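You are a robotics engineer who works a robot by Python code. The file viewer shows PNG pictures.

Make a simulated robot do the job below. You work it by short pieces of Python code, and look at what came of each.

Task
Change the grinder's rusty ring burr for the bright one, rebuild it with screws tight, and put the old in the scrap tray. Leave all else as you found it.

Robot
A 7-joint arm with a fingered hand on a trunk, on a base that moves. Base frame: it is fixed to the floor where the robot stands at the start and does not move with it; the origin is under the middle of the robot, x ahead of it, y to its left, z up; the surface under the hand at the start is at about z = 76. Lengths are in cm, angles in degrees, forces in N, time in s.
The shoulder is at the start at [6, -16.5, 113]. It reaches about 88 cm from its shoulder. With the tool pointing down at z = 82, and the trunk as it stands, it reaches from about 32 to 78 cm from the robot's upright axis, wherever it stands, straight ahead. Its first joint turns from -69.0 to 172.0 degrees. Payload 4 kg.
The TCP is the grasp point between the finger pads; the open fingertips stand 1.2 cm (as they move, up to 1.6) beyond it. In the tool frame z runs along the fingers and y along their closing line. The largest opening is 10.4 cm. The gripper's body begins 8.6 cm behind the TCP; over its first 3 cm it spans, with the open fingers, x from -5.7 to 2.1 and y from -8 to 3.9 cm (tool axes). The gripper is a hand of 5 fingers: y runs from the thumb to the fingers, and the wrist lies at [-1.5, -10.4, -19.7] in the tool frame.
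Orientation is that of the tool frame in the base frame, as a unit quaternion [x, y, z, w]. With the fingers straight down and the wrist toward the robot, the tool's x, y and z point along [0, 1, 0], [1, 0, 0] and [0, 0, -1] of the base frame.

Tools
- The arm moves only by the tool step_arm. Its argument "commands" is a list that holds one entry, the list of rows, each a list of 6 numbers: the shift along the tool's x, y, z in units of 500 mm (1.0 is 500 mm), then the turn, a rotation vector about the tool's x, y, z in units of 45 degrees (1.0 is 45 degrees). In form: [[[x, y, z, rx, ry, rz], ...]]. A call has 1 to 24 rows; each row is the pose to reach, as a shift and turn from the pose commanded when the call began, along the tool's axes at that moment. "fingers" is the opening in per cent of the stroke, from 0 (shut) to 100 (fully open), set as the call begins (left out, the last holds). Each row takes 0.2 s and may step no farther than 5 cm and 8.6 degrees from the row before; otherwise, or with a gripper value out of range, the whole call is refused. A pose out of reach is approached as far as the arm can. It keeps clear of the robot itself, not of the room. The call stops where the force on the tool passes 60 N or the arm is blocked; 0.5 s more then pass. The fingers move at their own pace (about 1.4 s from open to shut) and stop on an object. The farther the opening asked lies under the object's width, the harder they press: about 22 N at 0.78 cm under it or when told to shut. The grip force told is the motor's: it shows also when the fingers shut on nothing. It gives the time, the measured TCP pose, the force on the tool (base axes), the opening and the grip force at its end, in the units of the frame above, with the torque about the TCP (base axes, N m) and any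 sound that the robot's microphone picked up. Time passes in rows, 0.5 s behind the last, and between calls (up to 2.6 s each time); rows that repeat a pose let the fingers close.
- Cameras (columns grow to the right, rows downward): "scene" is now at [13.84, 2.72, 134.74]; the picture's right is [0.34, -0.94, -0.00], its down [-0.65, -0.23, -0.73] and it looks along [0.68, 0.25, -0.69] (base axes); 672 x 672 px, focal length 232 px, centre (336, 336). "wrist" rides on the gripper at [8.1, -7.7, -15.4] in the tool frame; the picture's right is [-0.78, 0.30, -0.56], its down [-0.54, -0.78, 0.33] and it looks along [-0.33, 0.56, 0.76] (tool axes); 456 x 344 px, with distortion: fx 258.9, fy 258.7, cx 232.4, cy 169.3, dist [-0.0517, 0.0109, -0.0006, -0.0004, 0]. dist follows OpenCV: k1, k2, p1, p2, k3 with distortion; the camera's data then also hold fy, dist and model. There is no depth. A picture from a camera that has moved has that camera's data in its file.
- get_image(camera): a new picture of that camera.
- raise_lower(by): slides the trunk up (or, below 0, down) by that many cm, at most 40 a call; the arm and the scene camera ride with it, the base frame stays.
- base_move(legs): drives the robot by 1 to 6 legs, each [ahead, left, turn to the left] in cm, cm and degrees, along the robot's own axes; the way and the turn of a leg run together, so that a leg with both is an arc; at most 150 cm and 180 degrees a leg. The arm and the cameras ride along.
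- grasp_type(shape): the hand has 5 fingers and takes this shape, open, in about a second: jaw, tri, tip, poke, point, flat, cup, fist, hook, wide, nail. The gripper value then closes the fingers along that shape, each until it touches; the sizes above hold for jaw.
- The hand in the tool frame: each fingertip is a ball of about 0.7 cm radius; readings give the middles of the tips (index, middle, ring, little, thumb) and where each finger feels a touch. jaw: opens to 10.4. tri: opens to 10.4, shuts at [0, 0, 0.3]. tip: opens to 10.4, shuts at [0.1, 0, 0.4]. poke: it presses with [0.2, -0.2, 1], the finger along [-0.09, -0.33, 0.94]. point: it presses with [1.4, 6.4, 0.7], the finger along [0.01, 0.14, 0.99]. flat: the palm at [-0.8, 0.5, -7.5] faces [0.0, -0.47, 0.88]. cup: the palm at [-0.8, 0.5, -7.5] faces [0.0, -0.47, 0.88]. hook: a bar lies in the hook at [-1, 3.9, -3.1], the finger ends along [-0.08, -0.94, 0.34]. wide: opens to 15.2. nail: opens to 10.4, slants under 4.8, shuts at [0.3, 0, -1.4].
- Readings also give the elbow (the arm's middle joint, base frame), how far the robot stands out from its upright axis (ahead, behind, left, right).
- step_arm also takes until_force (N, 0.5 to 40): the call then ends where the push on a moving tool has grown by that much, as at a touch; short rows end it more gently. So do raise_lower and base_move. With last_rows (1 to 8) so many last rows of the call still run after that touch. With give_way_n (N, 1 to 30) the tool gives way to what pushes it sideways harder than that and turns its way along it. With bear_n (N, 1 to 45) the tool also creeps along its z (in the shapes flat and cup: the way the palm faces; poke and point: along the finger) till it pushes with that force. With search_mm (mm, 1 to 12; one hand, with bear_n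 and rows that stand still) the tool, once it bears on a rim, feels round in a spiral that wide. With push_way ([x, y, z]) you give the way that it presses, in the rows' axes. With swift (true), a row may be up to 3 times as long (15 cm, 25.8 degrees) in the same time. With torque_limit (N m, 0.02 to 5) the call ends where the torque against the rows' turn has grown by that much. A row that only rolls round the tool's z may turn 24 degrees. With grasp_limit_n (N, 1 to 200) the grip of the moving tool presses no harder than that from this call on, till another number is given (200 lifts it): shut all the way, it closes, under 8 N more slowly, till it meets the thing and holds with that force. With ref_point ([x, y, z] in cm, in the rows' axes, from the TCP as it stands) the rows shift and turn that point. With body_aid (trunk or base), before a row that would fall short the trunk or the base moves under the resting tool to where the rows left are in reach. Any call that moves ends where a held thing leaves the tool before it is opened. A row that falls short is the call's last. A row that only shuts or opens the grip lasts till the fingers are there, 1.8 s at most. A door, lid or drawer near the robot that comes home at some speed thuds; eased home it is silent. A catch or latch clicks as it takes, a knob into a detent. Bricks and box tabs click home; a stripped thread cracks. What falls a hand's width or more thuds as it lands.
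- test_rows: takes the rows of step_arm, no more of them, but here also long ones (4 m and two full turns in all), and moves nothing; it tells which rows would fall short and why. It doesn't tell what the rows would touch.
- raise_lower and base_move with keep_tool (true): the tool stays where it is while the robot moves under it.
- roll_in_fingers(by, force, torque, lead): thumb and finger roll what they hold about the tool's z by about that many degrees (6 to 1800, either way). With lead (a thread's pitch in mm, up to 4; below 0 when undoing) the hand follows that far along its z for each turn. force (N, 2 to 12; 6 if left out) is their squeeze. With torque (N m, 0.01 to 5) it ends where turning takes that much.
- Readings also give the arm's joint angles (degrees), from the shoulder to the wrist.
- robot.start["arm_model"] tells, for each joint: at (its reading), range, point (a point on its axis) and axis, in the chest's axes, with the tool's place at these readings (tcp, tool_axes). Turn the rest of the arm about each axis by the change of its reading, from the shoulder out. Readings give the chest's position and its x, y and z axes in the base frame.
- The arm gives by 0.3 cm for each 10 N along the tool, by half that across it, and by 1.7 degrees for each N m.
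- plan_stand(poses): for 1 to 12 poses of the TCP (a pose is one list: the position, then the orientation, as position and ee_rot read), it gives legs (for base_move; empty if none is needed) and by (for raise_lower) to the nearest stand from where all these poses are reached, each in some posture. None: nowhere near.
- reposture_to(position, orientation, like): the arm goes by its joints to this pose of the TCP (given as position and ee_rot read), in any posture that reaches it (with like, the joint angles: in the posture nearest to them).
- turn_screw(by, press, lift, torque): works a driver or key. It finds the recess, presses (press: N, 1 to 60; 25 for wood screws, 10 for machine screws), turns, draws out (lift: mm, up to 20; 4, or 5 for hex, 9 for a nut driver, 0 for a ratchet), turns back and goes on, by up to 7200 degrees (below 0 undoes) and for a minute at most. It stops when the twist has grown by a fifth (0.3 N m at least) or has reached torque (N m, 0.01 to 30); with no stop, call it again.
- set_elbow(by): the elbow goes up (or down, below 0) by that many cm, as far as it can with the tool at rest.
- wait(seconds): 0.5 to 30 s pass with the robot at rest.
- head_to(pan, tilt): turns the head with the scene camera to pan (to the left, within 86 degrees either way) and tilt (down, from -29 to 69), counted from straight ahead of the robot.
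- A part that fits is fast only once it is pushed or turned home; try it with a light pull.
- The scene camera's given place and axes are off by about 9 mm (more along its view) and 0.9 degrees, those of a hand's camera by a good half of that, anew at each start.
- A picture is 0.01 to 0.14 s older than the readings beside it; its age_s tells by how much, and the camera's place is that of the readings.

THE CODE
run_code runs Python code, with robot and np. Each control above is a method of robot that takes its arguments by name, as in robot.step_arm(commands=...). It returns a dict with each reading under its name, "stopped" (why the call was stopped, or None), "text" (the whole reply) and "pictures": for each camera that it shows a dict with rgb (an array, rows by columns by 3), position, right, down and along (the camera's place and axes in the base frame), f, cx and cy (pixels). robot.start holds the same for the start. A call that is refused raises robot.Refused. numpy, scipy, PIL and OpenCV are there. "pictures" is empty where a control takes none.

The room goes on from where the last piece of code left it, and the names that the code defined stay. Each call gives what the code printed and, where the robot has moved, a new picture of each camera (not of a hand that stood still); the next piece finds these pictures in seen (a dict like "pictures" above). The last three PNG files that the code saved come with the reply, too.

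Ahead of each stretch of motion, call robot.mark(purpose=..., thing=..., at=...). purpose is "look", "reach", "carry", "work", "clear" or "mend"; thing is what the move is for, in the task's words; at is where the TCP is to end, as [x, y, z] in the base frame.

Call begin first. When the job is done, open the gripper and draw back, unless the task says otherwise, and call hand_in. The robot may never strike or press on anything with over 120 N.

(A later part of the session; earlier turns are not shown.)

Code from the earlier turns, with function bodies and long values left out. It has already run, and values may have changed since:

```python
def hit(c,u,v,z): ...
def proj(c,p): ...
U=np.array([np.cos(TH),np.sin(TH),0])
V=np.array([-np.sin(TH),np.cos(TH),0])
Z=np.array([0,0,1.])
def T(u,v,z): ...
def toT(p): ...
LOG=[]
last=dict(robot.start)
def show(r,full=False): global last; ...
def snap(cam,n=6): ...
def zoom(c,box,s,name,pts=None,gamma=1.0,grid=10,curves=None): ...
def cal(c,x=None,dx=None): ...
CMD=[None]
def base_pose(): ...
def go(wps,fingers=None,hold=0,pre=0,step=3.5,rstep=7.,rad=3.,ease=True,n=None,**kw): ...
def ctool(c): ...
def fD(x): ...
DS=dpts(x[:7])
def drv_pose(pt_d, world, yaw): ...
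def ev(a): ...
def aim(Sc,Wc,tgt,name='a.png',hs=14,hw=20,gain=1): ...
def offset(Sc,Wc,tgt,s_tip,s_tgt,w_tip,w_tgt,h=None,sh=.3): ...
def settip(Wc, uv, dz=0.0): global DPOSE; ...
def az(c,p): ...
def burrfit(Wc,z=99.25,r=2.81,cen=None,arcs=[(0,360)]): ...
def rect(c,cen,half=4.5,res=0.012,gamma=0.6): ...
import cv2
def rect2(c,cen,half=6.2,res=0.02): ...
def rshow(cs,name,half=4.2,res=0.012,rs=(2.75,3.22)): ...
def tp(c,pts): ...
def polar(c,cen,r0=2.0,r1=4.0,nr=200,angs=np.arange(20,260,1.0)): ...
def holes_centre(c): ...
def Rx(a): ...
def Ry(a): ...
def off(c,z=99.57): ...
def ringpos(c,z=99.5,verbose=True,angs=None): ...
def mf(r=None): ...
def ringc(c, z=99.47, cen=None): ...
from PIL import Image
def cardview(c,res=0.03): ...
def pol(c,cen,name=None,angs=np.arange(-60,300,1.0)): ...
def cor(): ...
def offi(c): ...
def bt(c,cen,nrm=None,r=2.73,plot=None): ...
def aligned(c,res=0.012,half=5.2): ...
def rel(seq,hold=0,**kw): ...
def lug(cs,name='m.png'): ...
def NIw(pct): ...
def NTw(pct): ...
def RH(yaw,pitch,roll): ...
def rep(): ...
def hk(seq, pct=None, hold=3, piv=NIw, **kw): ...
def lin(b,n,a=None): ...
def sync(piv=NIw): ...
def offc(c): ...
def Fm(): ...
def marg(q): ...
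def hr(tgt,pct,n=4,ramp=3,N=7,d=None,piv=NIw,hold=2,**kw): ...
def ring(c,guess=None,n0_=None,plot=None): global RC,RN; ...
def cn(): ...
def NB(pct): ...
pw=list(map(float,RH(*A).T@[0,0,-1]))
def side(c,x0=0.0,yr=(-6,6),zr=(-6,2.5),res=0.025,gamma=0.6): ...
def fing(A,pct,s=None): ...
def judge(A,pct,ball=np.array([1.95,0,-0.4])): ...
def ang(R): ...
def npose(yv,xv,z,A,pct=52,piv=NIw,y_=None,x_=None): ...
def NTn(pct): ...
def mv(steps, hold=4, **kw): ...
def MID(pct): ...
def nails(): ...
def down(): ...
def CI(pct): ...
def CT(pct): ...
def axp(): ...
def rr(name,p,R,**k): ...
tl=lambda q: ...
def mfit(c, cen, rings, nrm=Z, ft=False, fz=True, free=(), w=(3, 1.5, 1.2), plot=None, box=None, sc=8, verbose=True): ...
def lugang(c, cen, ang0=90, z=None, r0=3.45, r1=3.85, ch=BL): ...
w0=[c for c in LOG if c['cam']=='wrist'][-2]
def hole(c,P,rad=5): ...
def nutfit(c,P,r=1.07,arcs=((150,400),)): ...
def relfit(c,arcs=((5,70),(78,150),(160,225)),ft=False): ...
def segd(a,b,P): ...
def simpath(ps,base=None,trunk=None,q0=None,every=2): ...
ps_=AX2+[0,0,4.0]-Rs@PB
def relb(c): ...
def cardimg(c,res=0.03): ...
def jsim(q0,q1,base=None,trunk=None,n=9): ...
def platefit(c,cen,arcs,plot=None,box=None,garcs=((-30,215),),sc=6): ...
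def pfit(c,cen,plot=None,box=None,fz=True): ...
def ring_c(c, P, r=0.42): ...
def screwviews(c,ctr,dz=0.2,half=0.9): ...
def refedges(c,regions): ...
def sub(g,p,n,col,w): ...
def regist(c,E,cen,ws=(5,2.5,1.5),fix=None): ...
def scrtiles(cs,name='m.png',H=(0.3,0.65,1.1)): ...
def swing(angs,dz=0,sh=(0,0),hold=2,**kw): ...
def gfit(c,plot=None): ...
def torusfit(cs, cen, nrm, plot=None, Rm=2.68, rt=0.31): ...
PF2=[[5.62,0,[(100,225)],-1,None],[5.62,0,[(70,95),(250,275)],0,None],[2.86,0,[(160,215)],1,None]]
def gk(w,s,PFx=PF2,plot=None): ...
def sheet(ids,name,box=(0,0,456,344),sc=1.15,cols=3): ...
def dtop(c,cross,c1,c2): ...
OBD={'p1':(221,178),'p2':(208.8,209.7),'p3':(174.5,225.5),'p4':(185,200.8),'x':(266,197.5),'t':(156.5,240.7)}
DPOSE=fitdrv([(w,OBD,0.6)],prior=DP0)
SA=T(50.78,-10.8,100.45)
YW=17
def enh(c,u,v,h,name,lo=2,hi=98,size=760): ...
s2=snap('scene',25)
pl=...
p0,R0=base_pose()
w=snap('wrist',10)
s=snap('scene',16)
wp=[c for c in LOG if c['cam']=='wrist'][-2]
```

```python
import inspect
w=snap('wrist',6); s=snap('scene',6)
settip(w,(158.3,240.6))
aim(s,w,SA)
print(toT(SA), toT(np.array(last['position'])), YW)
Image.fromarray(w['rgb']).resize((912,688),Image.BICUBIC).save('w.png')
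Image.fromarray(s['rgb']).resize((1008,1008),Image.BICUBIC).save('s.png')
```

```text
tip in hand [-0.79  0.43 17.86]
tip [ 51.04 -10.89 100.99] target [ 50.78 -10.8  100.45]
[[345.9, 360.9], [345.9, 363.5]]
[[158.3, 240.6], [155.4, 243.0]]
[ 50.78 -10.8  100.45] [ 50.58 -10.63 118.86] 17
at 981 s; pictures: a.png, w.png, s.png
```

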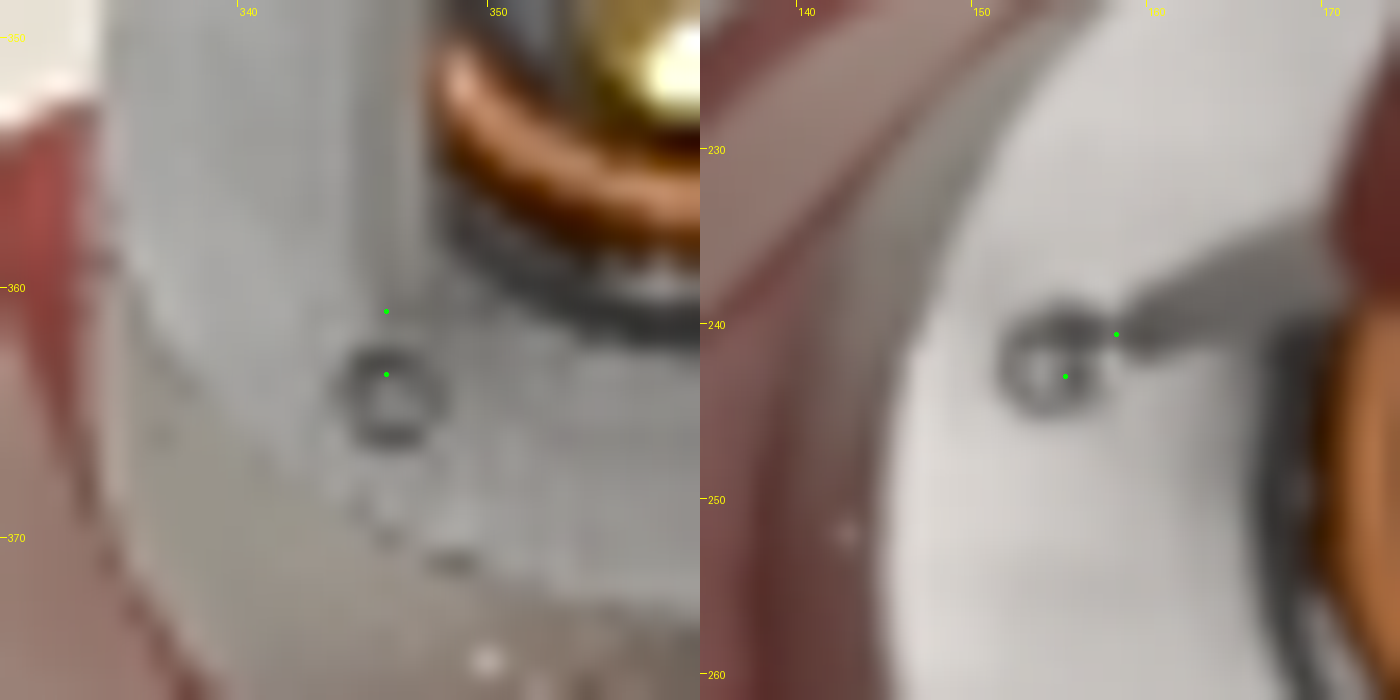

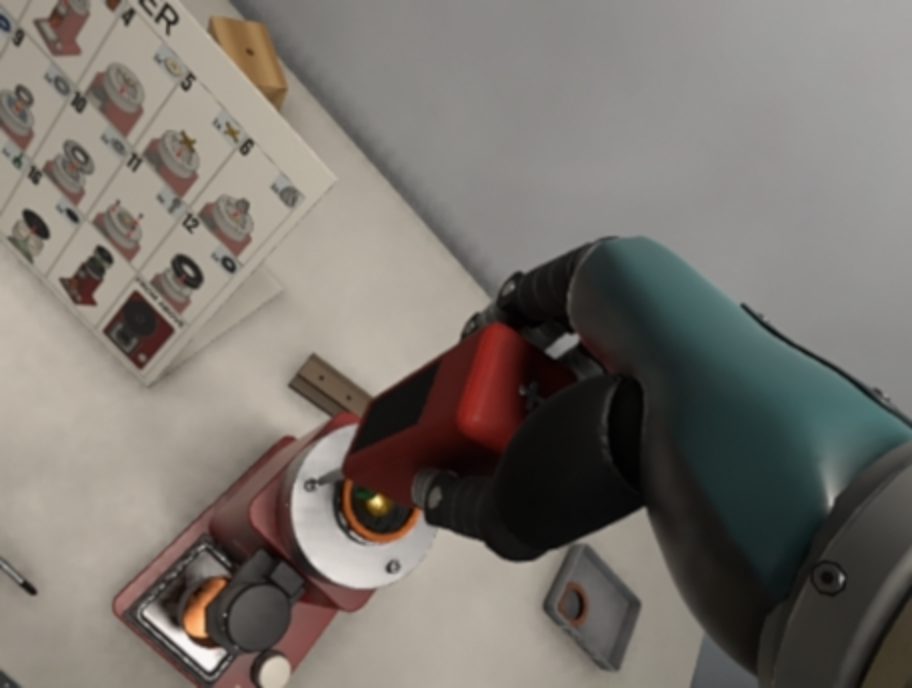

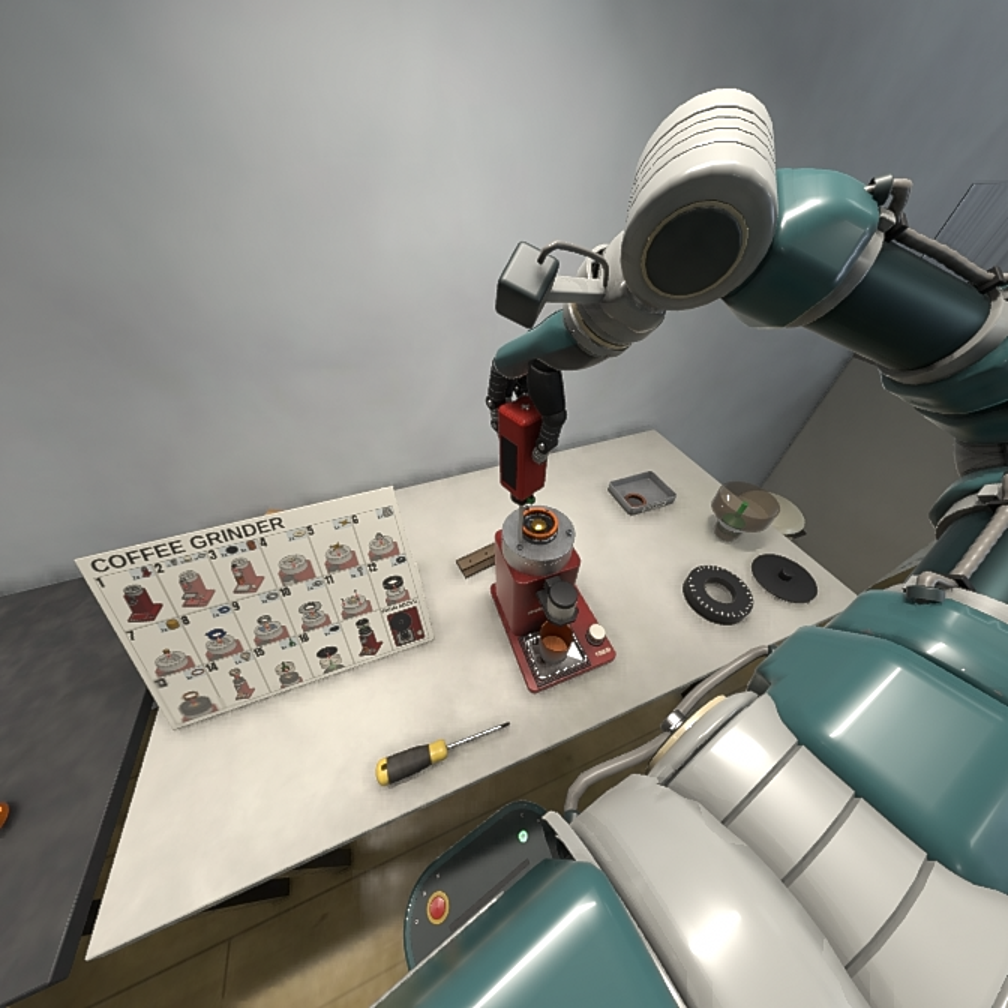

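```python
p0,R0=base_pose()
p1=p0-0.26*U+0.10*V
robot.mark(purpose='reach',thing='plate screw A',at=[float(x) for x in p1])
go([(p1,R0)],n=2)
w=snap('wrist',6); s=snap('scene',6)
aim(s,w,SA)
```

```text
t 982.2 T [ 50.32 -10.4  118.79] yaw 17.2 z [-0.01  0.02 -1.  ] F [-0.11  0.94 -2.8 ] M [-0.01 -0.    0.  ] w 3.49 ff 22.2 stop None
    touch: [[0.55, 2.3, 0.38], [-1.11, 2.32, 0.38], -, -, [0.0, -1.88, 0.26]]
    joints allow a turn about the tool's z of: [140.0, -200.0]
tip [ 50.79 -10.61 100.91] target [ 50.78 -10.8  100.45]
[[345.2, 362.4], [346.0, 363.5]]
[[158.3, 240.6], [157.1, 241.5]]
at 982 s; pictures: scene, wrist, a.png
```

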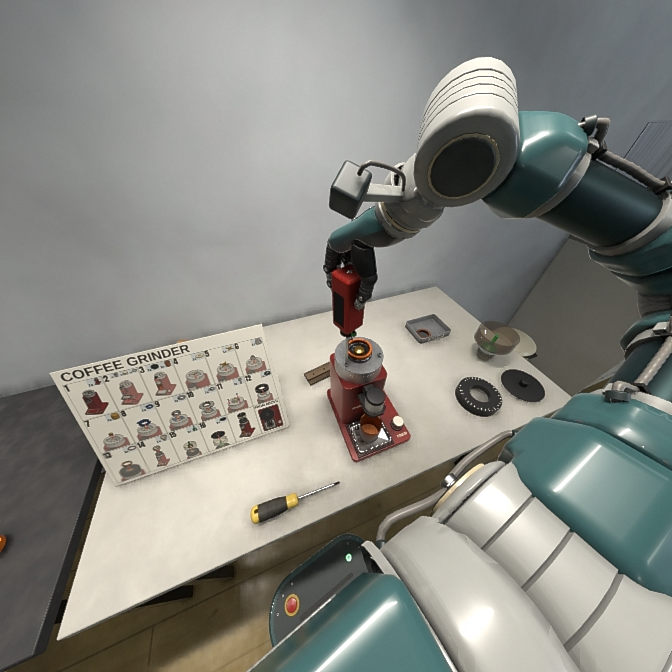

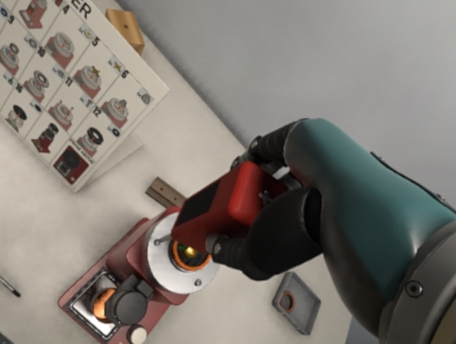

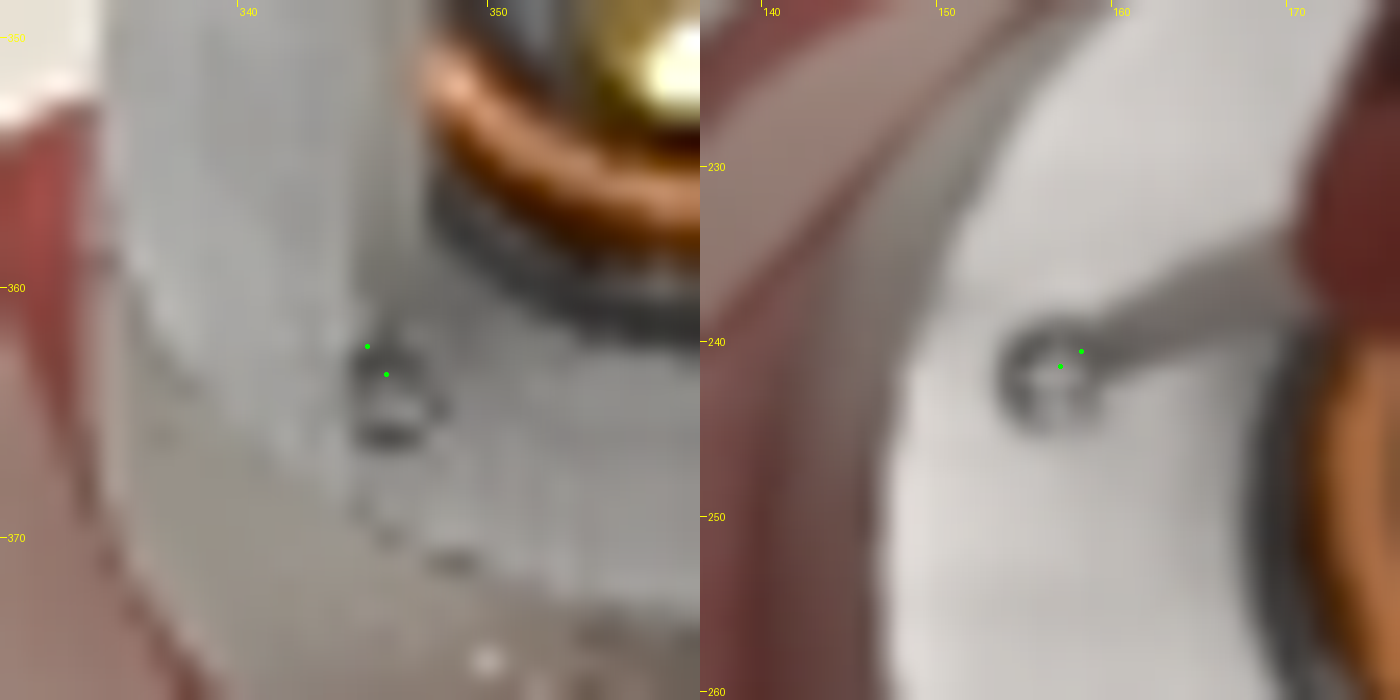

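```python
x=offset(s,w,SA,(345.9,361.7),(346.1,363.8),(158.3,240.6),(156.7,241.5),h=0.5)
x=offset(s,w,SA,None,None,(158.3,240.6),(156.7,241.5),h=0.5,sh=0.01)
cc=cal(w)
for e,nm in((U,'U'),(V,'V'),(Z,'Z')): print(nm,(proj(cc,SA+e*.1)-proj(cc,SA))/.1,(proj(cal(s),SA+e*.1)-proj(cal(s),SA))/.1)
```

```text
tip - target [0.05 0.02 0.64] res [ 0.2  0.4  0.1 -0.2  0.5]
tip - target [ 0.08 -0.    0.5 ] res [-0.  0. -0.]
U [ 5.17 -5.69] [-1.76 -3.39]
V [-5.36 -5.23] [-4.23  1.3 ]
Z [ 2.38 -0.9 ] [ 0.12 -2.84]
at 982 s; pictures: none, as the robot has not moved
```

```python
robot.mark(purpose='work',thing='plate screw A (tighten)',at=[float(x) for x in (np.array(last['position'])-[0,0,0.9])])
r=show(robot.turn_screw(by=7200,press=12,lift=4)); CMD[0]=None
print(r['text'])
w=snap('wrist',6); s=snap('scene',6)
aim(s,w,SA)
```

```text
t 1005.6 T [ 51.07 -10.81 117.98] yaw 17.2 z [-0.04  0.04 -1.  ] F [ 0.3   0.41 -4.  ] M [-0.02  0.03  0.  ] w 3.44 ff 22.1 stop it turns freely and follows no thread
    touch: [[0.57, 2.35, 0.37], [-1.1, 2.38, 0.38], -, -, [-0.03, -1.82, 0.33]]
    turned: 0.0
    stopped: it turns freely and follows no thread
clock: 1005.6
position: [50.79, 12.05, 117.98]
ee_rot: [0.403, 0.915, 0.0, -0.028]
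contact_force: [0.1, 0.5, -4.0]
ft_torque: [-0.03, 0.02, 0.0]
gripper_width: 3.44
finger_force: 22.1
shape: jaw
fingertips: [[0.63, 2.66, 0.38], [-1.03, 2.78, 0.36], [-2.77, 2.22, 0.09], [-4.31, 2.35, -1.18], [0.04, -2.32, 0.28]]
touch: [[0.57, 2.35, 0.37], [-1.1, 2.38, 0.38], -, -, [-0.03, -1.82, 0.33]]
joint angles: [-10.1, 101.6, 46.5, 130.0, 101.0, -80.3, 43.0]
elbow: [41.06, -26.27, 127.01]
trunk travel left (down, up): [-68.3, 22.7]
robot x, y, heading: [5.44, 9.32, 34.8]
stands out: [45.2, 24.0, 24.0, 57.3]
chest position: [5.83, 9.12, 118.71]
chest axes: [[0.8198, 0.5726, -0.0013], [-0.5726, 0.8198, 0.0037], [0.0032, -0.0023, 1.0]]
head pan, tilt: [-29.9, 45.0]
turned: 0.0
stopped: it turns freely and follows no thread
tip [ 51.06 -10.68 100.1 ] target [ 50.78 -10.8  100.45]
[[344.9, 363.7], [345.9, 363.5]]
[[158.3, 240.6], [157.1, 243.3]]
at 1006 s; pictures: scene, wrist, a.png
```

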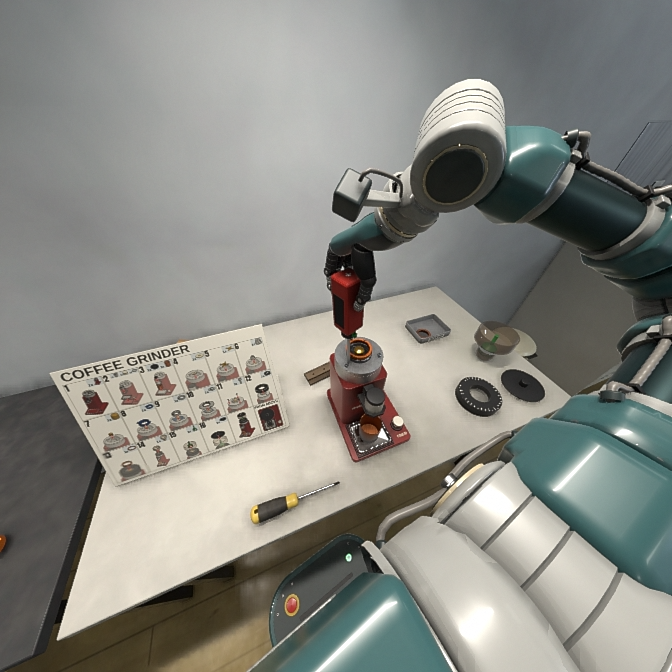

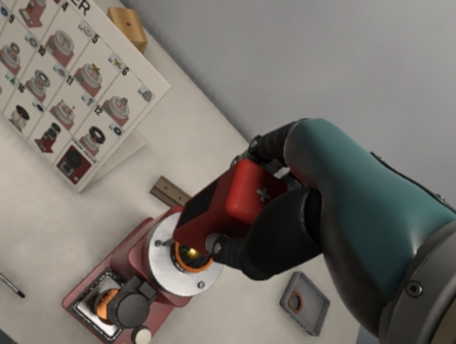

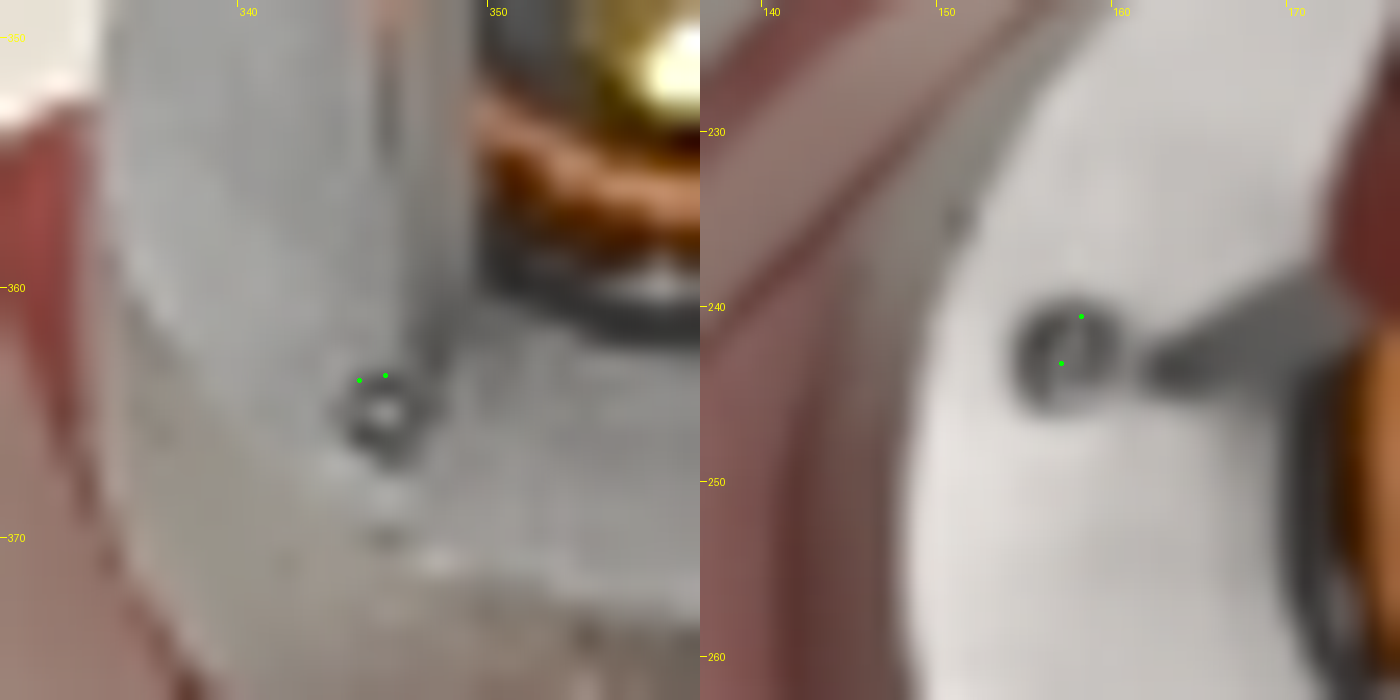

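```python
print([(i,c['cam'],c['rd']['clock']) for i,c in enumerate(LOG)][-12:])
sheet([LOG[-4],LOG[-2]],'m.png',(130,165,290,310),5,2)
sheet([LOG[-3],LOG[-1]],'n.png',(320,255,400,390),7,2)
for c in (LOG[-4],LOG[-2]):
    pl,_,_=mfit(c,T(53.15,-14.88,99.82),PF2,w=(4,2,1.2),verbose=False); print(toT(pl))
```

```text
[(376, 'scene', 972.6), (377, 'wrist', 979.5), (378, 'scene', 979.5), (379, 'scene', 979.5), (380, 'wrist', 981.4), (381, 'scene', 981.4), (382, 'wrist', 981.4), (383, 'scene', 981.4), (384, 'wrist', 982.2), (385, 'scene', 982.2), (386, 'wrist', 1005.6), (387, 'scene', 1005.6)]
[ 52.96 -14.9   99.96]
[ 53.15 -14.94 100.  ]
at 1006 s; pictures: m.png, n.png
```

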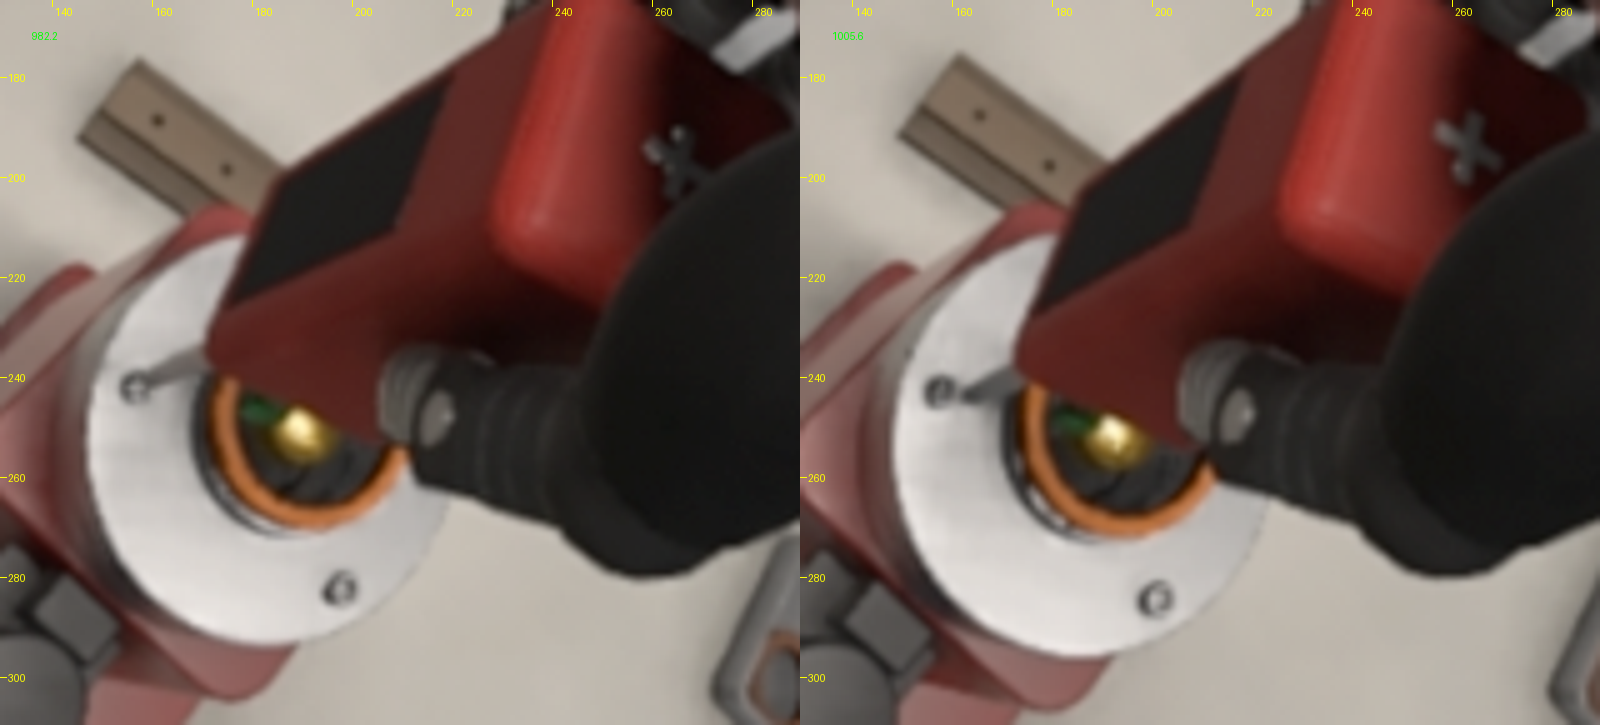

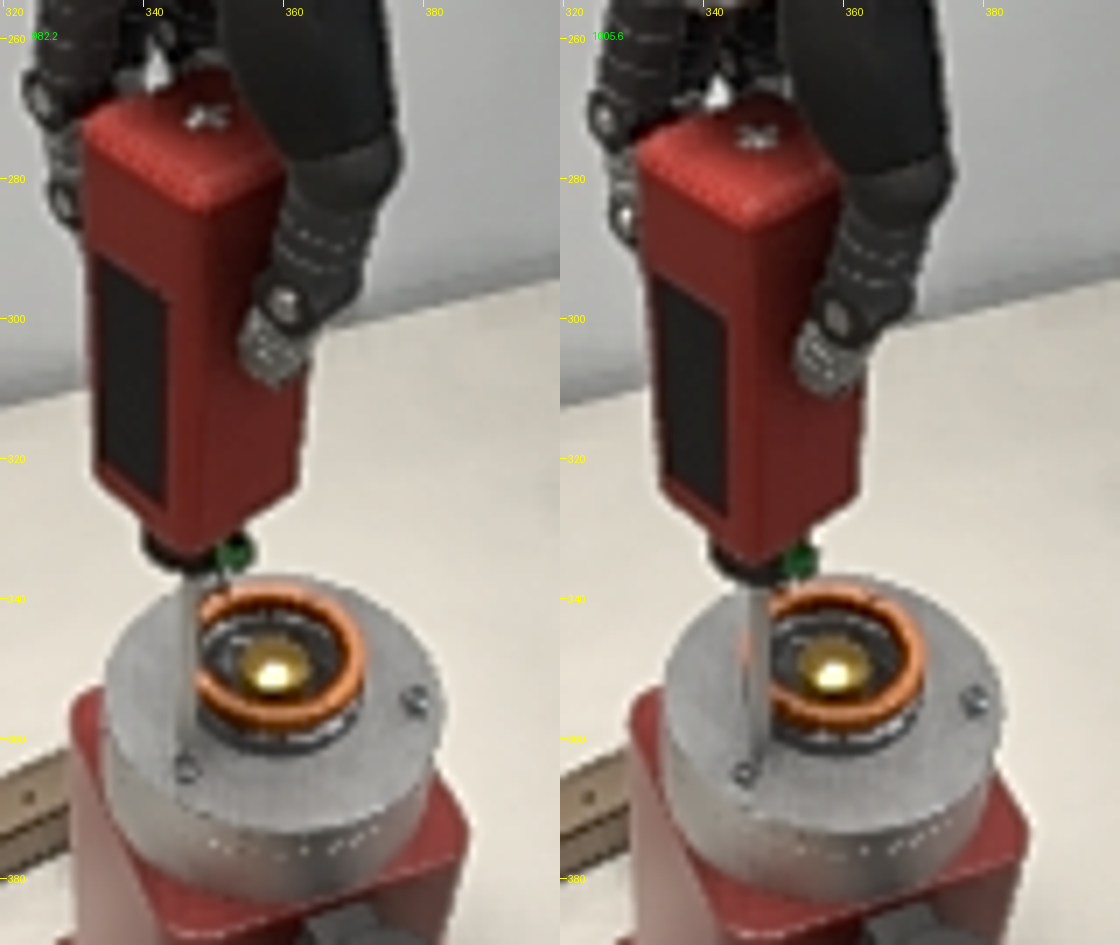

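```python
cs=[]
for c in (LOG[384],LOG[386]):
    pl,_,_=mfit(c,T(53.15,-14.88,99.82),PF2,w=(4,2,1.2),verbose=False); o=cal(c)['position']; cs.append((c,pl))
    print(toT(pl))
for c in (LOG[385],LOG[387]):
    pl,_,_=mfit(c,T(53.15,-14.88,99.82),[[5.62,0,[(60,110),(250,330)],0,None],[2.86,0,[(115,215)],1,None]],w=(3,1.5,1),fz=False,verbose=False); cs.append((c,pl)); print(toT(pl))
scrtiles(cs)
print(DS)
```

```text
[ 52.96 -14.9   99.96]
[ 53.15 -14.94 100.  ]
[ 52.97 -14.85  99.82]
[ 52.97 -14.85  99.82]
{'p1': [np.float64(2.085681809523036), np.float64(1.2871610011165158), np.float64(3.12923777907905)], 'p2': [np.float64(2.085681809523036), np.float64(-1.2871610011165158), np.float64(3.12923777907905)], 'p3': [np.float64(2.085681809523036), np.float64(-1.2871610011165158), np.float64(9.396760285369021)], 'p4': [np.float64(2.085681809523036), np.float64(1.2871610011165158), np.float64(9.396760285369021)], 'x': [0, 0, 0], 'g': [0, np.float64(-2.0295872978439387), np.float64(11.745631172614939)], 't': [0, 0, np.float64(22.0811189720475)]}
at 1006 s; pictures: m.png
```

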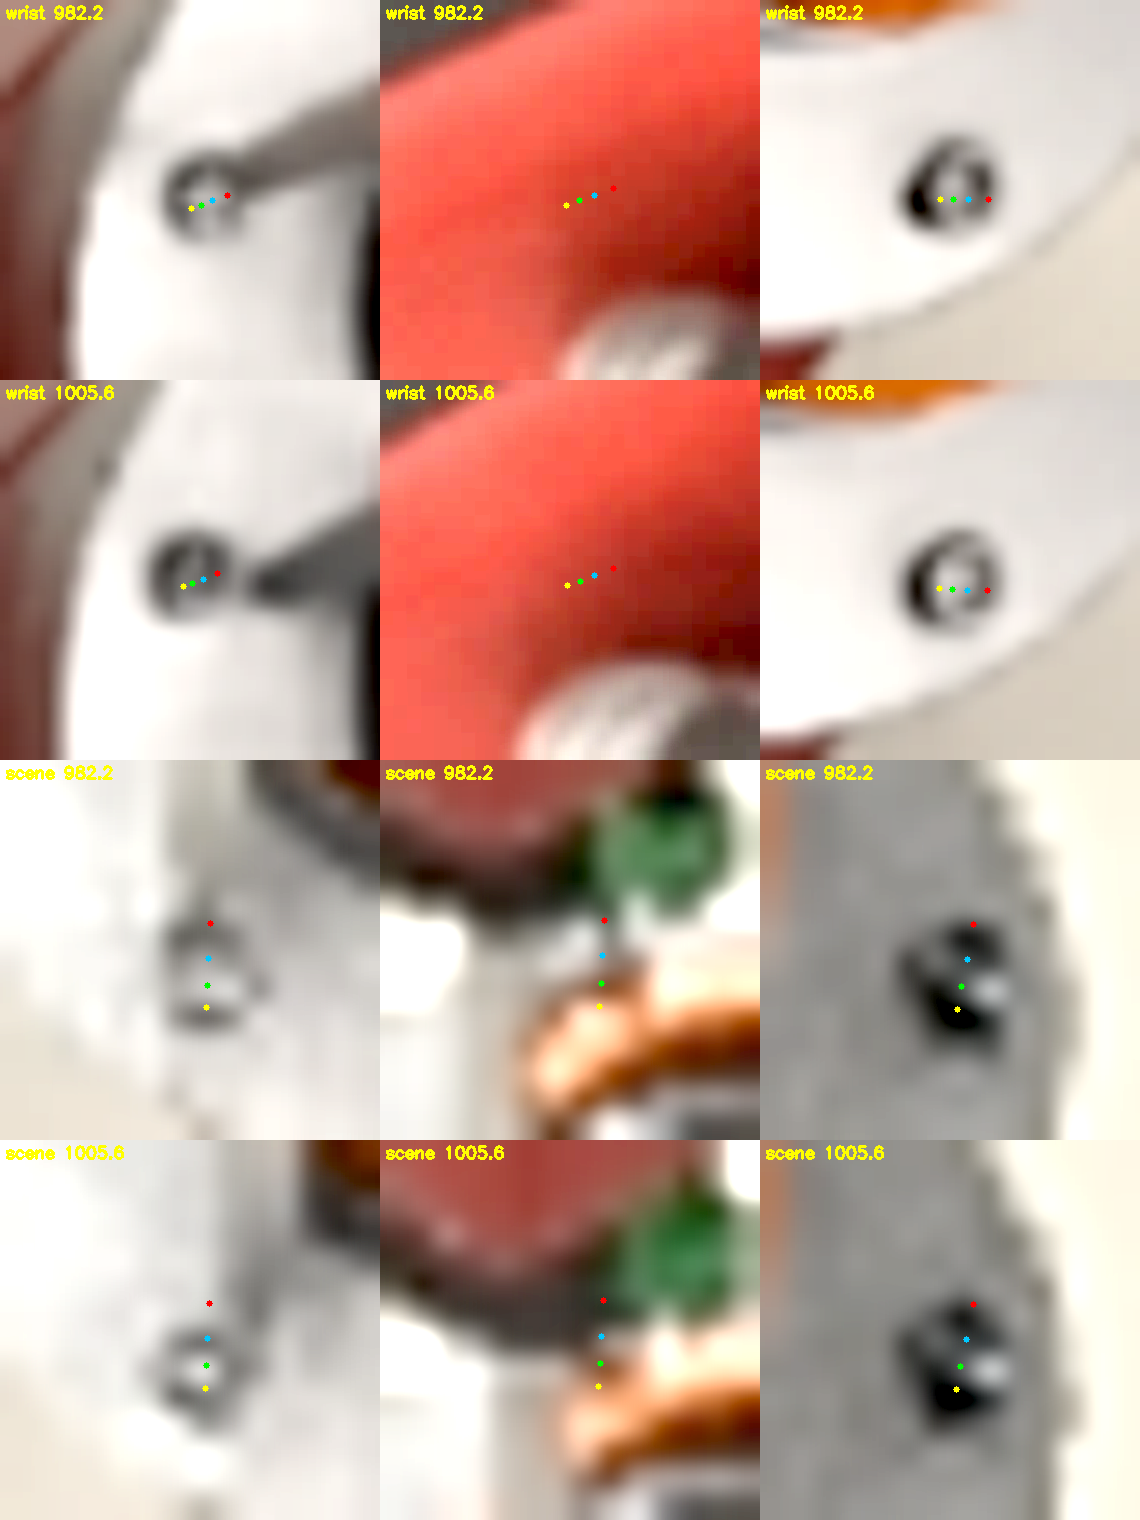

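```python
seen_=set()
for i,c in enumerate(LOG):
    rd=c.get('rd',{})
    if 'turned' in rd and rd['clock'] not in seen_:
        seen_.add(rd['clock']); print(i,c['cam'],rd['clock'],rd.get('turned'),rd.get('stopped'),toT(np.array(rd['position'])),rd['contact_force'],{k:v for k,v in rd.items() if k in('sound','sounds','heard')})
print(list(LOG[-1]['rd'].keys()))
```

```text
42 scene 116.5 0.0 it comes no further out [ 50.28 -10.61 117.67] [0.0, 0.3, -3.6] {}
58 scene 153.1 0.0 it comes no further out [ 50.57 -18.85 117.99] [-0.3, 0.6, -3.7] {}
62 scene 178.6 0.0 it comes no further out [ 50.6  -19.22 118.1 ] [-0.6, -0.8, -3.2] {}
66 scene 271.5 0.0 the bit has found no recess [ 50.44 -19.37 118.18] [0.3, 0.7, -3.9] {}
72 scene 296.3 0.0 it comes no further out [ 50.44 -11.21 117.78] [-0.6, -0.5, -4.4] {}
80 scene 324.0 0.0 it comes no further out [ 57.49 -16.09 117.78] [-0.2, 0.1, -3.9] {}
386 wrist 1005.6 0.0 it turns freely and follows no thread [ 51.07 -10.81 117.98] [0.1, 0.5, -4.0] {}
['stopped', 'clock', 'position', 'ee_rot', 'contact_force', 'ft_torque', 'gripper_width', 'finger_force', 'shape', 'fingertips', 'touch', 'joint angles', 'elbow', 'trunk travel left (down, up)', 'robot x, y, heading', 'stands out', 'chest position', 'chest axes', 'head pan, tilt', 'turned']
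at 1006 s; pictures: none, as the robot has not moved
```

```python
for i in range(26,92):
    c=LOG[i]; print(i,c['cam'],c['rd']['clock'],toT(c['tcp']),'%.0f'%ang(c['R']) if np.isscalar(ang(c['R'])) else ang(c['R']),c['rd']['robot x, y, heading'],c['rd']['head pan, tilt'])
```

```text
26 wrist 63.7 [ 41.93 -50.89  77.78] [-0.23 -0.19 -0.12] [5.5, 1.21, 25.2] [-25.0, 45.0]
27 scene 67.4 [ 59.7  -19.75 103.86] [0.02 0.1  0.06] [5.5, 1.21, 25.2] [-25.0, 45.0]
28 wrist 67.4 [ 59.7  -19.75 103.86] [0.02 0.1  0.06] [5.5, 1.21, 25.2] [-25.0, 45.0]
29 scene 72.4 [ 69.75  32.43 112.94] [27.98 -0.   -0.  ] [1.41, 26.64, 53.2] [-29.9, 45.0]
30 wrist 72.4 [ 69.75  32.43 112.94] [27.98 -0.   -0.  ] [1.41, 26.64, 53.2] [-29.9, 45.0]
31 scene 79.0 [ 88.59  30.29 101.48] [-25.95   0.16  -0.16] [1.42, 26.36, 64.3] [-29.9, 45.0]
32 wrist 79.0 [ 88.59  30.29 101.48] [-25.95   0.16  -0.16] [1.42, 26.36, 64.3] [-29.9, 45.0]
33 wrist 82.7 [88.82 30.26 94.19] [-25.95   0.08  -0.24] [1.42, 26.36, 64.3] [-29.9, 45.0]
34 wrist 84.4 [ 88.83  30.26 103.25] [-25.87  -0.08   0.08] [1.42, 26.36, 64.3] [-29.9, 45.0]
35 scene 84.4 [ 88.83  30.26 103.25] [-25.87  -0.08   0.08] [1.42, 26.36, 64.3] [-29.9, 45.0]
36 scene 90.3 [ 51.96 -10.47 123.96] [10.19 -0.   -0.  ] [5.51, 9.4, 35.4] [-29.9, 45.0]
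37 wrist 90.3 [ 51.96 -10.47 123.96] [10.19 -0.   -0.  ] [5.51, 9.4, 35.4] [-29.9, 45.0]
38 scene 91.7 [ 50.42 -10.62 118.38] [10.19 -1.49  0.14] [5.51, 9.37, 35.4] [-29.9, 45.0]
39 wrist 91.7 [ 50.42 -10.62 118.38] [10.19 -1.49  0.14] [5.51, 9.37, 35.4] [-29.9, 45.0]
40 scene 92.3 [ 50.52 -10.42 118.09] [10.03 -1.39  0.19] [5.51, 9.38, 35.4] [-29.9, 45.0]
41 wrist 92.3 [ 50.52 -10.42 118.09] [10.03 -1.39  0.19] [5.51, 9.38, 35.4] [-29.9, 45.0]
42 scene 116.5 [ 50.28 -10.61 117.67] [10.78 -2.71 -0.74] [5.51, 9.38, 35.4] [-29.9, 45.0]
43 wrist 116.5 [ 50.28 -10.61 117.67] [10.78 -2.71 -0.74] [5.51, 9.38, 35.4] [-29.9, 45.0]
44 scene 118.9 [ 62.28 -14.59 119.93] [ 0.02 -1.53 -0.15] [5.51, 9.38, 35.4] [-29.9, 45.0]
45 wrist 118.9 [ 62.28 -14.59 119.93] [ 0.02 -1.53 -0.15] [5.51, 9.38, 35.4] [-29.9, 45.0]
46 scene 120.9 [ 61.32 -13.42 106.64] [-0.13 -1.36  0.22] [5.51, 9.38, 35.4] [-29.9, 45.0]
47 wrist 120.9 [ 61.32 -13.42 106.64] [-0.13 -1.36  0.22] [5.51, 9.38, 35.4] [-29.9, 45.0]
48 scene 123.5 [ 59.94 -13.61 106.49] [-0.13 -2.95  0.16] [5.51, 9.38, 35.4] [-29.9, 45.0]
49 wrist 123.5 [ 59.94 -13.61 106.49] [-0.13 -2.95  0.16] [5.51, 9.38, 35.4] [-29.9, 45.0]
50 scene 126.7 [ 51.21 -25.73 106.9 ] [73.18 -1.08 -0.61] [5.51, 9.38, 35.4] [-29.9, 45.0]
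51 wrist 126.7 [ 51.21 -25.73 106.9 ] [73.18 -1.08 -0.61] [5.51, 9.38, 35.4] [-29.9, 45.0]
52 scene 129.5 [ 51.59 -22.31 106.8 ] [73.64 -0.99 -0.84] [5.51, 9.38, 35.4] [-29.9, 45.0]
53 wrist 129.5 [ 51.59 -22.31 106.8 ] [73.64 -0.99 -0.84] [5.51, 9.38, 35.4] [-29.9, 45.0]
54 scene 132.1 [ 50.58 -18.47 119.46] [36.57 -0.44 -0.58] [5.51, 9.38, 35.4] [-29.9, 45.0]
55 wrist 132.1 [ 50.58 -18.47 119.46] [36.57 -0.44 -0.58] [5.51, 9.38, 35.4] [-29.9, 45.0]
56 scene 132.8 [ 50.69 -18.42 118.64] [36.57 -0.33 -0.56] [5.51, 9.38, 35.4] [-29.9, 45.0]
57 wrist 132.8 [ 50.69 -18.42 118.64] [36.57 -0.33 -0.56] [5.51, 9.38, 35.4] [-29.9, 45.0]
58 scene 153.1 [ 50.57 -18.85 117.99] [36.3  -1.66 -1.37] [5.51, 9.38, 35.4] [-29.9, 45.0]
59 wrist 153.1 [ 50.57 -18.85 117.99] [36.3  -1.66 -1.37] [5.51, 9.38, 35.4] [-29.9, 45.0]
60 scene 155.0 [ 50.56 -18.87 121.37] [36.44 -1.75 -1.5 ] [5.51, 9.38, 35.4] [-29.9, 45.0]
61 wrist 155.0 [ 50.56 -18.87 121.37] [36.44 -1.75 -1.5 ] [5.51, 9.38, 35.4] [-29.9, 45.0]
62 scene 178.6 [ 50.6  -19.22 118.1 ] [36.14 -3.16 -2.46] [5.51, 9.38, 35.4] [-29.9, 45.0]
63 wrist 178.6 [ 50.6  -19.22 118.1 ] [36.14 -3.16 -2.46] [5.51, 9.38, 35.4] [-29.9, 45.0]
64 scene 179.4 [ 50.62 -18.68 118.44] [36.44 -1.72 -1.14] [5.51, 9.38, 35.4] [-29.9, 45.0]
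65 wrist 179.4 [ 50.62 -18.68 118.44] [36.44 -1.72 -1.14] [5.51, 9.38, 35.4] [-29.9, 45.0]
66 scene 271.5 [ 50.44 -19.37 118.18] [-29.72  -1.16  -3.61] [5.51, 9.38, 35.4] [-29.9, 45.0]
67 wrist 271.5 [ 50.44 -19.37 118.18] [-29.72  -1.16  -3.61] [5.51, 9.38, 35.4] [-29.9, 45.0]
68 scene 273.8 [ 50.39 -10.69 119.12] [17.66 -1.5  -1.15] [5.51, 9.38, 35.4] [-29.9, 45.0]
69 wrist 273.8 [ 50.39 -10.69 119.12] [17.66 -1.5  -1.15] [5.51, 9.38, 35.4] [-29.9, 45.0]
70 scene 274.5 [ 50.58 -10.45 118.6 ] [17.4  -1.54 -1.05] [5.51, 9.38, 35.4] [-29.9, 45.0]
71 wrist 274.5 [ 50.58 -10.45 118.6 ] [17.4  -1.54 -1.05] [5.51, 9.38, 35.4] [-29.9, 45.0]
72 scene 296.3 [ 50.44 -11.21 117.78] [17.27 -3.1  -3.49] [5.51, 9.38, 35.4] [-29.9, 45.0]
73 wrist 296.3 [ 50.44 -11.21 117.78] [17.27 -3.1  -3.49] [5.51, 9.38, 35.4] [-29.9, 45.0]
74 scene 297.4 [ 50.39 -11.12 118.46] [17.27 -3.34 -3.22] [5.51, 9.38, 35.4] [-29.9, 45.0]
75 wrist 297.4 [ 50.39 -11.12 118.46] [17.27 -3.34 -3.22] [5.51, 9.38, 35.4] [-29.9, 45.0]
76 scene 299.7 [ 57.41 -14.77 119.52] [25.25 -1.79 -2.47] [5.51, 9.38, 35.4] [-29.9, 45.0]
77 wrist 299.7 [ 57.41 -14.77 119.52] [25.25 -1.79 -2.47] [5.51, 9.38, 35.4] [-29.9, 45.0]
78 scene 300.5 [ 57.06 -15.   118.33] [21.92 -2.41 -3.28] [5.51, 9.38, 35.4] [-29.9, 45.0]
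79 wrist 300.5 [ 57.06 -15.   118.33] [21.92 -2.41 -3.28] [5.51, 9.38, 35.4] [-29.9, 45.0]
80 scene 324.0 [ 57.49 -16.09 117.78] [21.72 -2.92 -7.31] [5.51, 9.38, 35.4] [-29.9, 45.0]
81 wrist 324.0 [ 57.49 -16.09 117.78] [21.72 -2.92 -7.31] [5.51, 9.38, 35.4] [-29.9, 45.0]
82 scene 325.5 [ 57.15 -14.78 124.34] [17.82 -2.23 -3.22] [5.51, 9.38, 35.4] [-29.9, 45.0]
83 wrist 325.5 [ 57.15 -14.78 124.34] [17.82 -2.23 -3.22] [5.51, 9.38, 35.4] [-29.9, 45.0]
84 scene 327.9 [ 62.56 -14.84 106.31] [ 5.82 -1.71 -3.73] [5.51, 9.38, 35.4] [-29.9, 45.0]
85 wrist 327.9 [ 62.56 -14.84 106.31] [ 5.82 -1.71 -3.73] [5.51, 9.38, 35.4] [-29.9, 45.0]
86 wrist 329.9 [ 60.27 -14.82 106.55] [ 5.82 -1.87 -3.68] [5.51, 9.38, 35.4] [-29.9, 45.0]
87 wrist 337.7 [ 88.28  30.35 102.09] [-20.16  -1.62  -3.66] [1.4, 26.72, 63.9] [-29.9, 45.0]
88 scene 337.7 [ 88.28  30.35 102.09] [-20.16  -1.62  -3.66] [1.4, 26.72, 63.9] [-29.9, 45.0]
89 wrist 341.8 [88.38 30.45 93.87] [-20.16  -1.62  -3.66] [1.4, 26.72, 63.9] [-29.9, 45.0]
90 wrist 346.8 [ 66.07  29.89 112.17] [34.9  -0.03  0.11] [1.4, 26.72, 63.9] [-29.9, 45.0]
91 scene 351.8 [ 53.02 -14.73 103.84] [35.04 -0.19 -0.17] [6.11, 9.4, 35.8] [-29.9, 45.0]
at 1006 s; pictures: none, as the robot has not moved
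```

```python
def plw(c,g=None): return mfit(c,T(53.15,-14.88,99.82) if g is None else g,PF2,w=(4,2,1.2),verbose=False)[0]
def pls(c): return mfit(c,T(53.15,-14.88,99.82),[[5.62,0,[(60,110),(250,330)],0,None],[2.86,0,[(115,215)],1,None]],w=(3,1.5,1),fz=False,verbose=False)[0]
def tile(c,ctr,an,sz=300,H=(0.3,0.65,1.1)):
    P_=ctr+4.65*ev(an); uv=proj(cal(c),P_+[0,0,0.5]); h_=10 if c['cam']=='wrist' else 6; x0,y0=int(uv[0])-h_,int(uv[1])-h_; sc=sz/(2*h_)
    A=np.array(Image.fromarray(c['rgb']).crop((x0,y0,x0+2*h_,y0+2*h_)).resize((sz,sz),Image.BICUBIC)).astype(float)
    lo,hi=np.percentile(A,0.5),np.percentile(A,90); A=(((A-lo)/(hi-lo)).clip(0,1)**0.8*255).astype(np.uint8).copy()
    for z,col in zip((0,*H),((255,255,0),(0,255,0),(0,200,255),(255,0,0))):
        q=(proj(cal(c),P_+[0,0,z])-[x0,y0]+0.5)*sc; cv2.circle(A,(int(q[0]),int(q[1])),3,col,-1)
    cv2.putText(A,'%s %s'%(c['cam'],c['rd']['clock']),(5,18),0,0.55,(255,0,0),2); return A
def tiles(rows,an,name='m.png'):
    out=[]
    for r_ in rows:
        t=[]
        for i in r_:
            c=LOG[i]; t.append(tile(c,plw(c) if c['cam']=='wrist' else pls(c),an))
        out.append(np.hstack(t))
    Image.fromarray(np.vstack(out)).save(name)
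tiles([[37,39,69,71,43],[75,77,83,382,386],[36,38,68,70,42],[74,76,82,383,387]],119.6)
```

```text
at 1006 s; pictures: m.png
```

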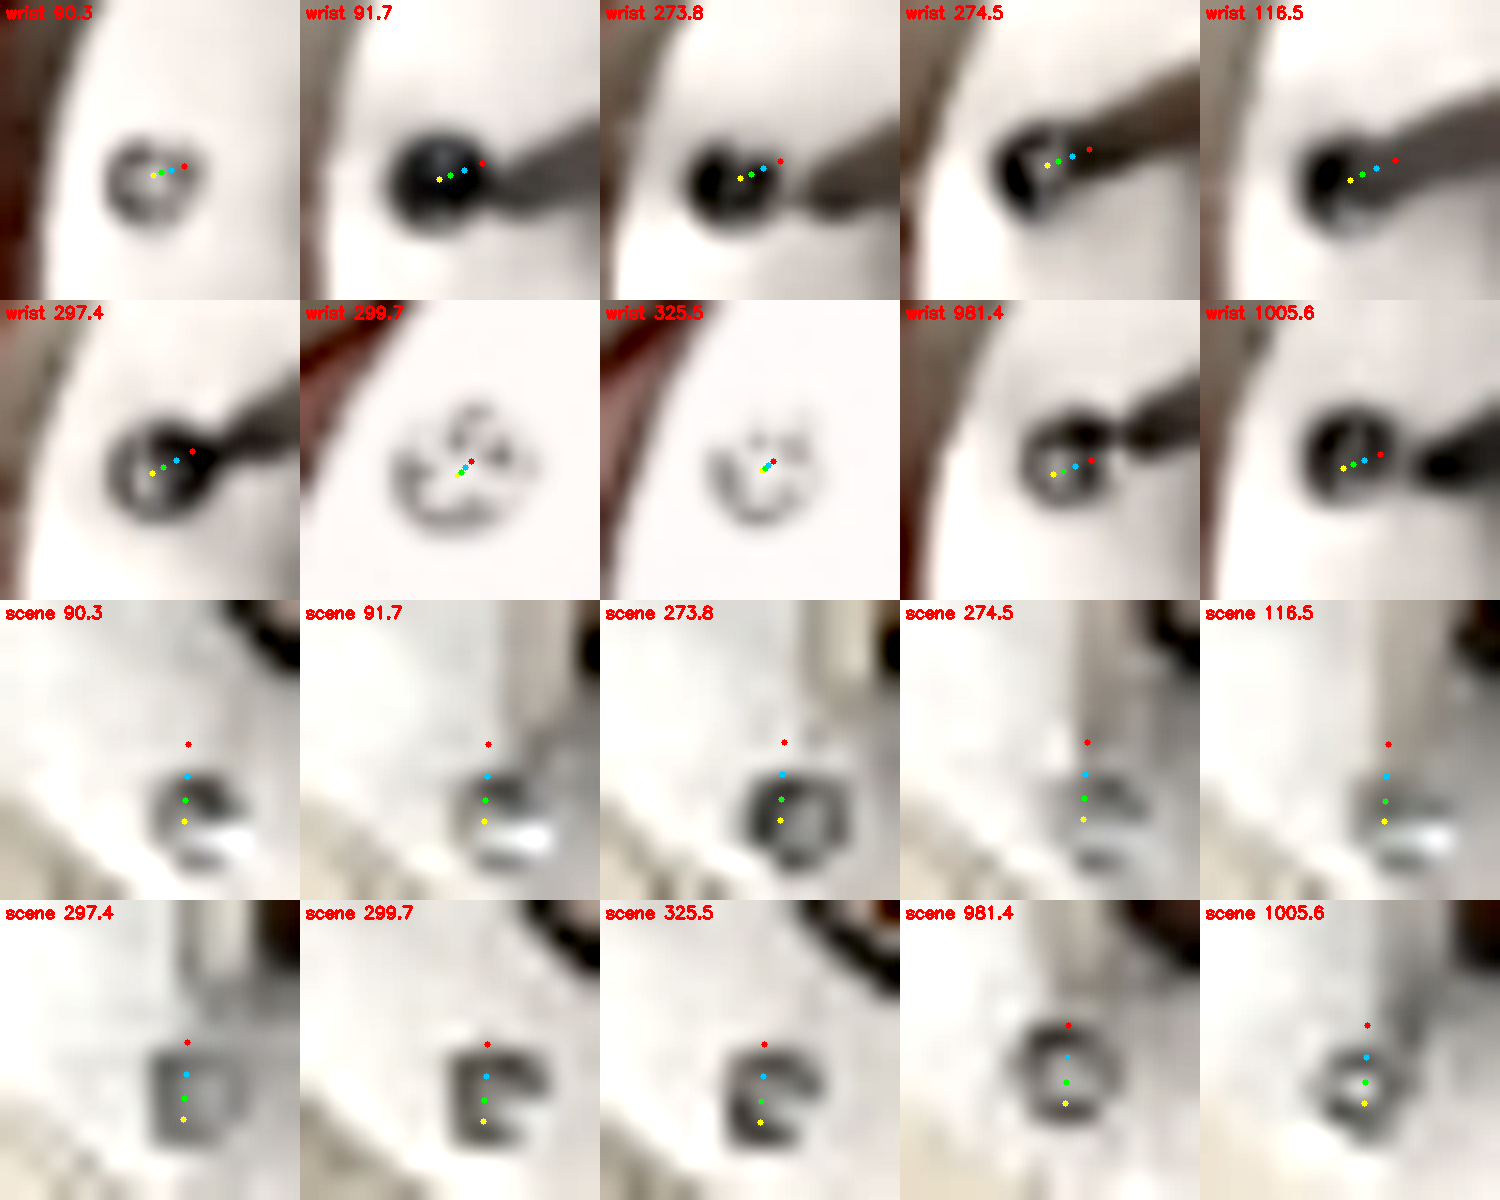

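```python
print([(c['cam'],c['rd']['clock'],o,s_) for c,o,s_ in OBD])
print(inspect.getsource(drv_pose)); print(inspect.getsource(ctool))
def drvpts(c,P=None):
    t,R=P or DPOSE; cc=ctool(c); return {n:proj(cc,t+R@np.array(DS[n])).round(1) for n in DS}
w=LOG[386]; s=LOG[387]
pw=drvpts(w); ps_=drvpts(s); print(pw); print(ps_)
zoom(w,(150,170,280,260),10,'m.png',pts=list(pw.values()),gamma=0.5)
zoom(s,(325,262,372,372),11,'n.png',pts=list(ps_.values()),gamma=0.6)
w0=LOG[384]; zoom(w0,(150,170,280,260),10,'o.png',pts=list(drvpts(w0).values()),gamma=0.5)
```

```text
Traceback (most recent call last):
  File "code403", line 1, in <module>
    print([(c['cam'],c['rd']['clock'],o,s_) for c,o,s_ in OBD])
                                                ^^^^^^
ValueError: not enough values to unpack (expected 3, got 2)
at 1006 s; pictures: none, as the robot has not moved
```

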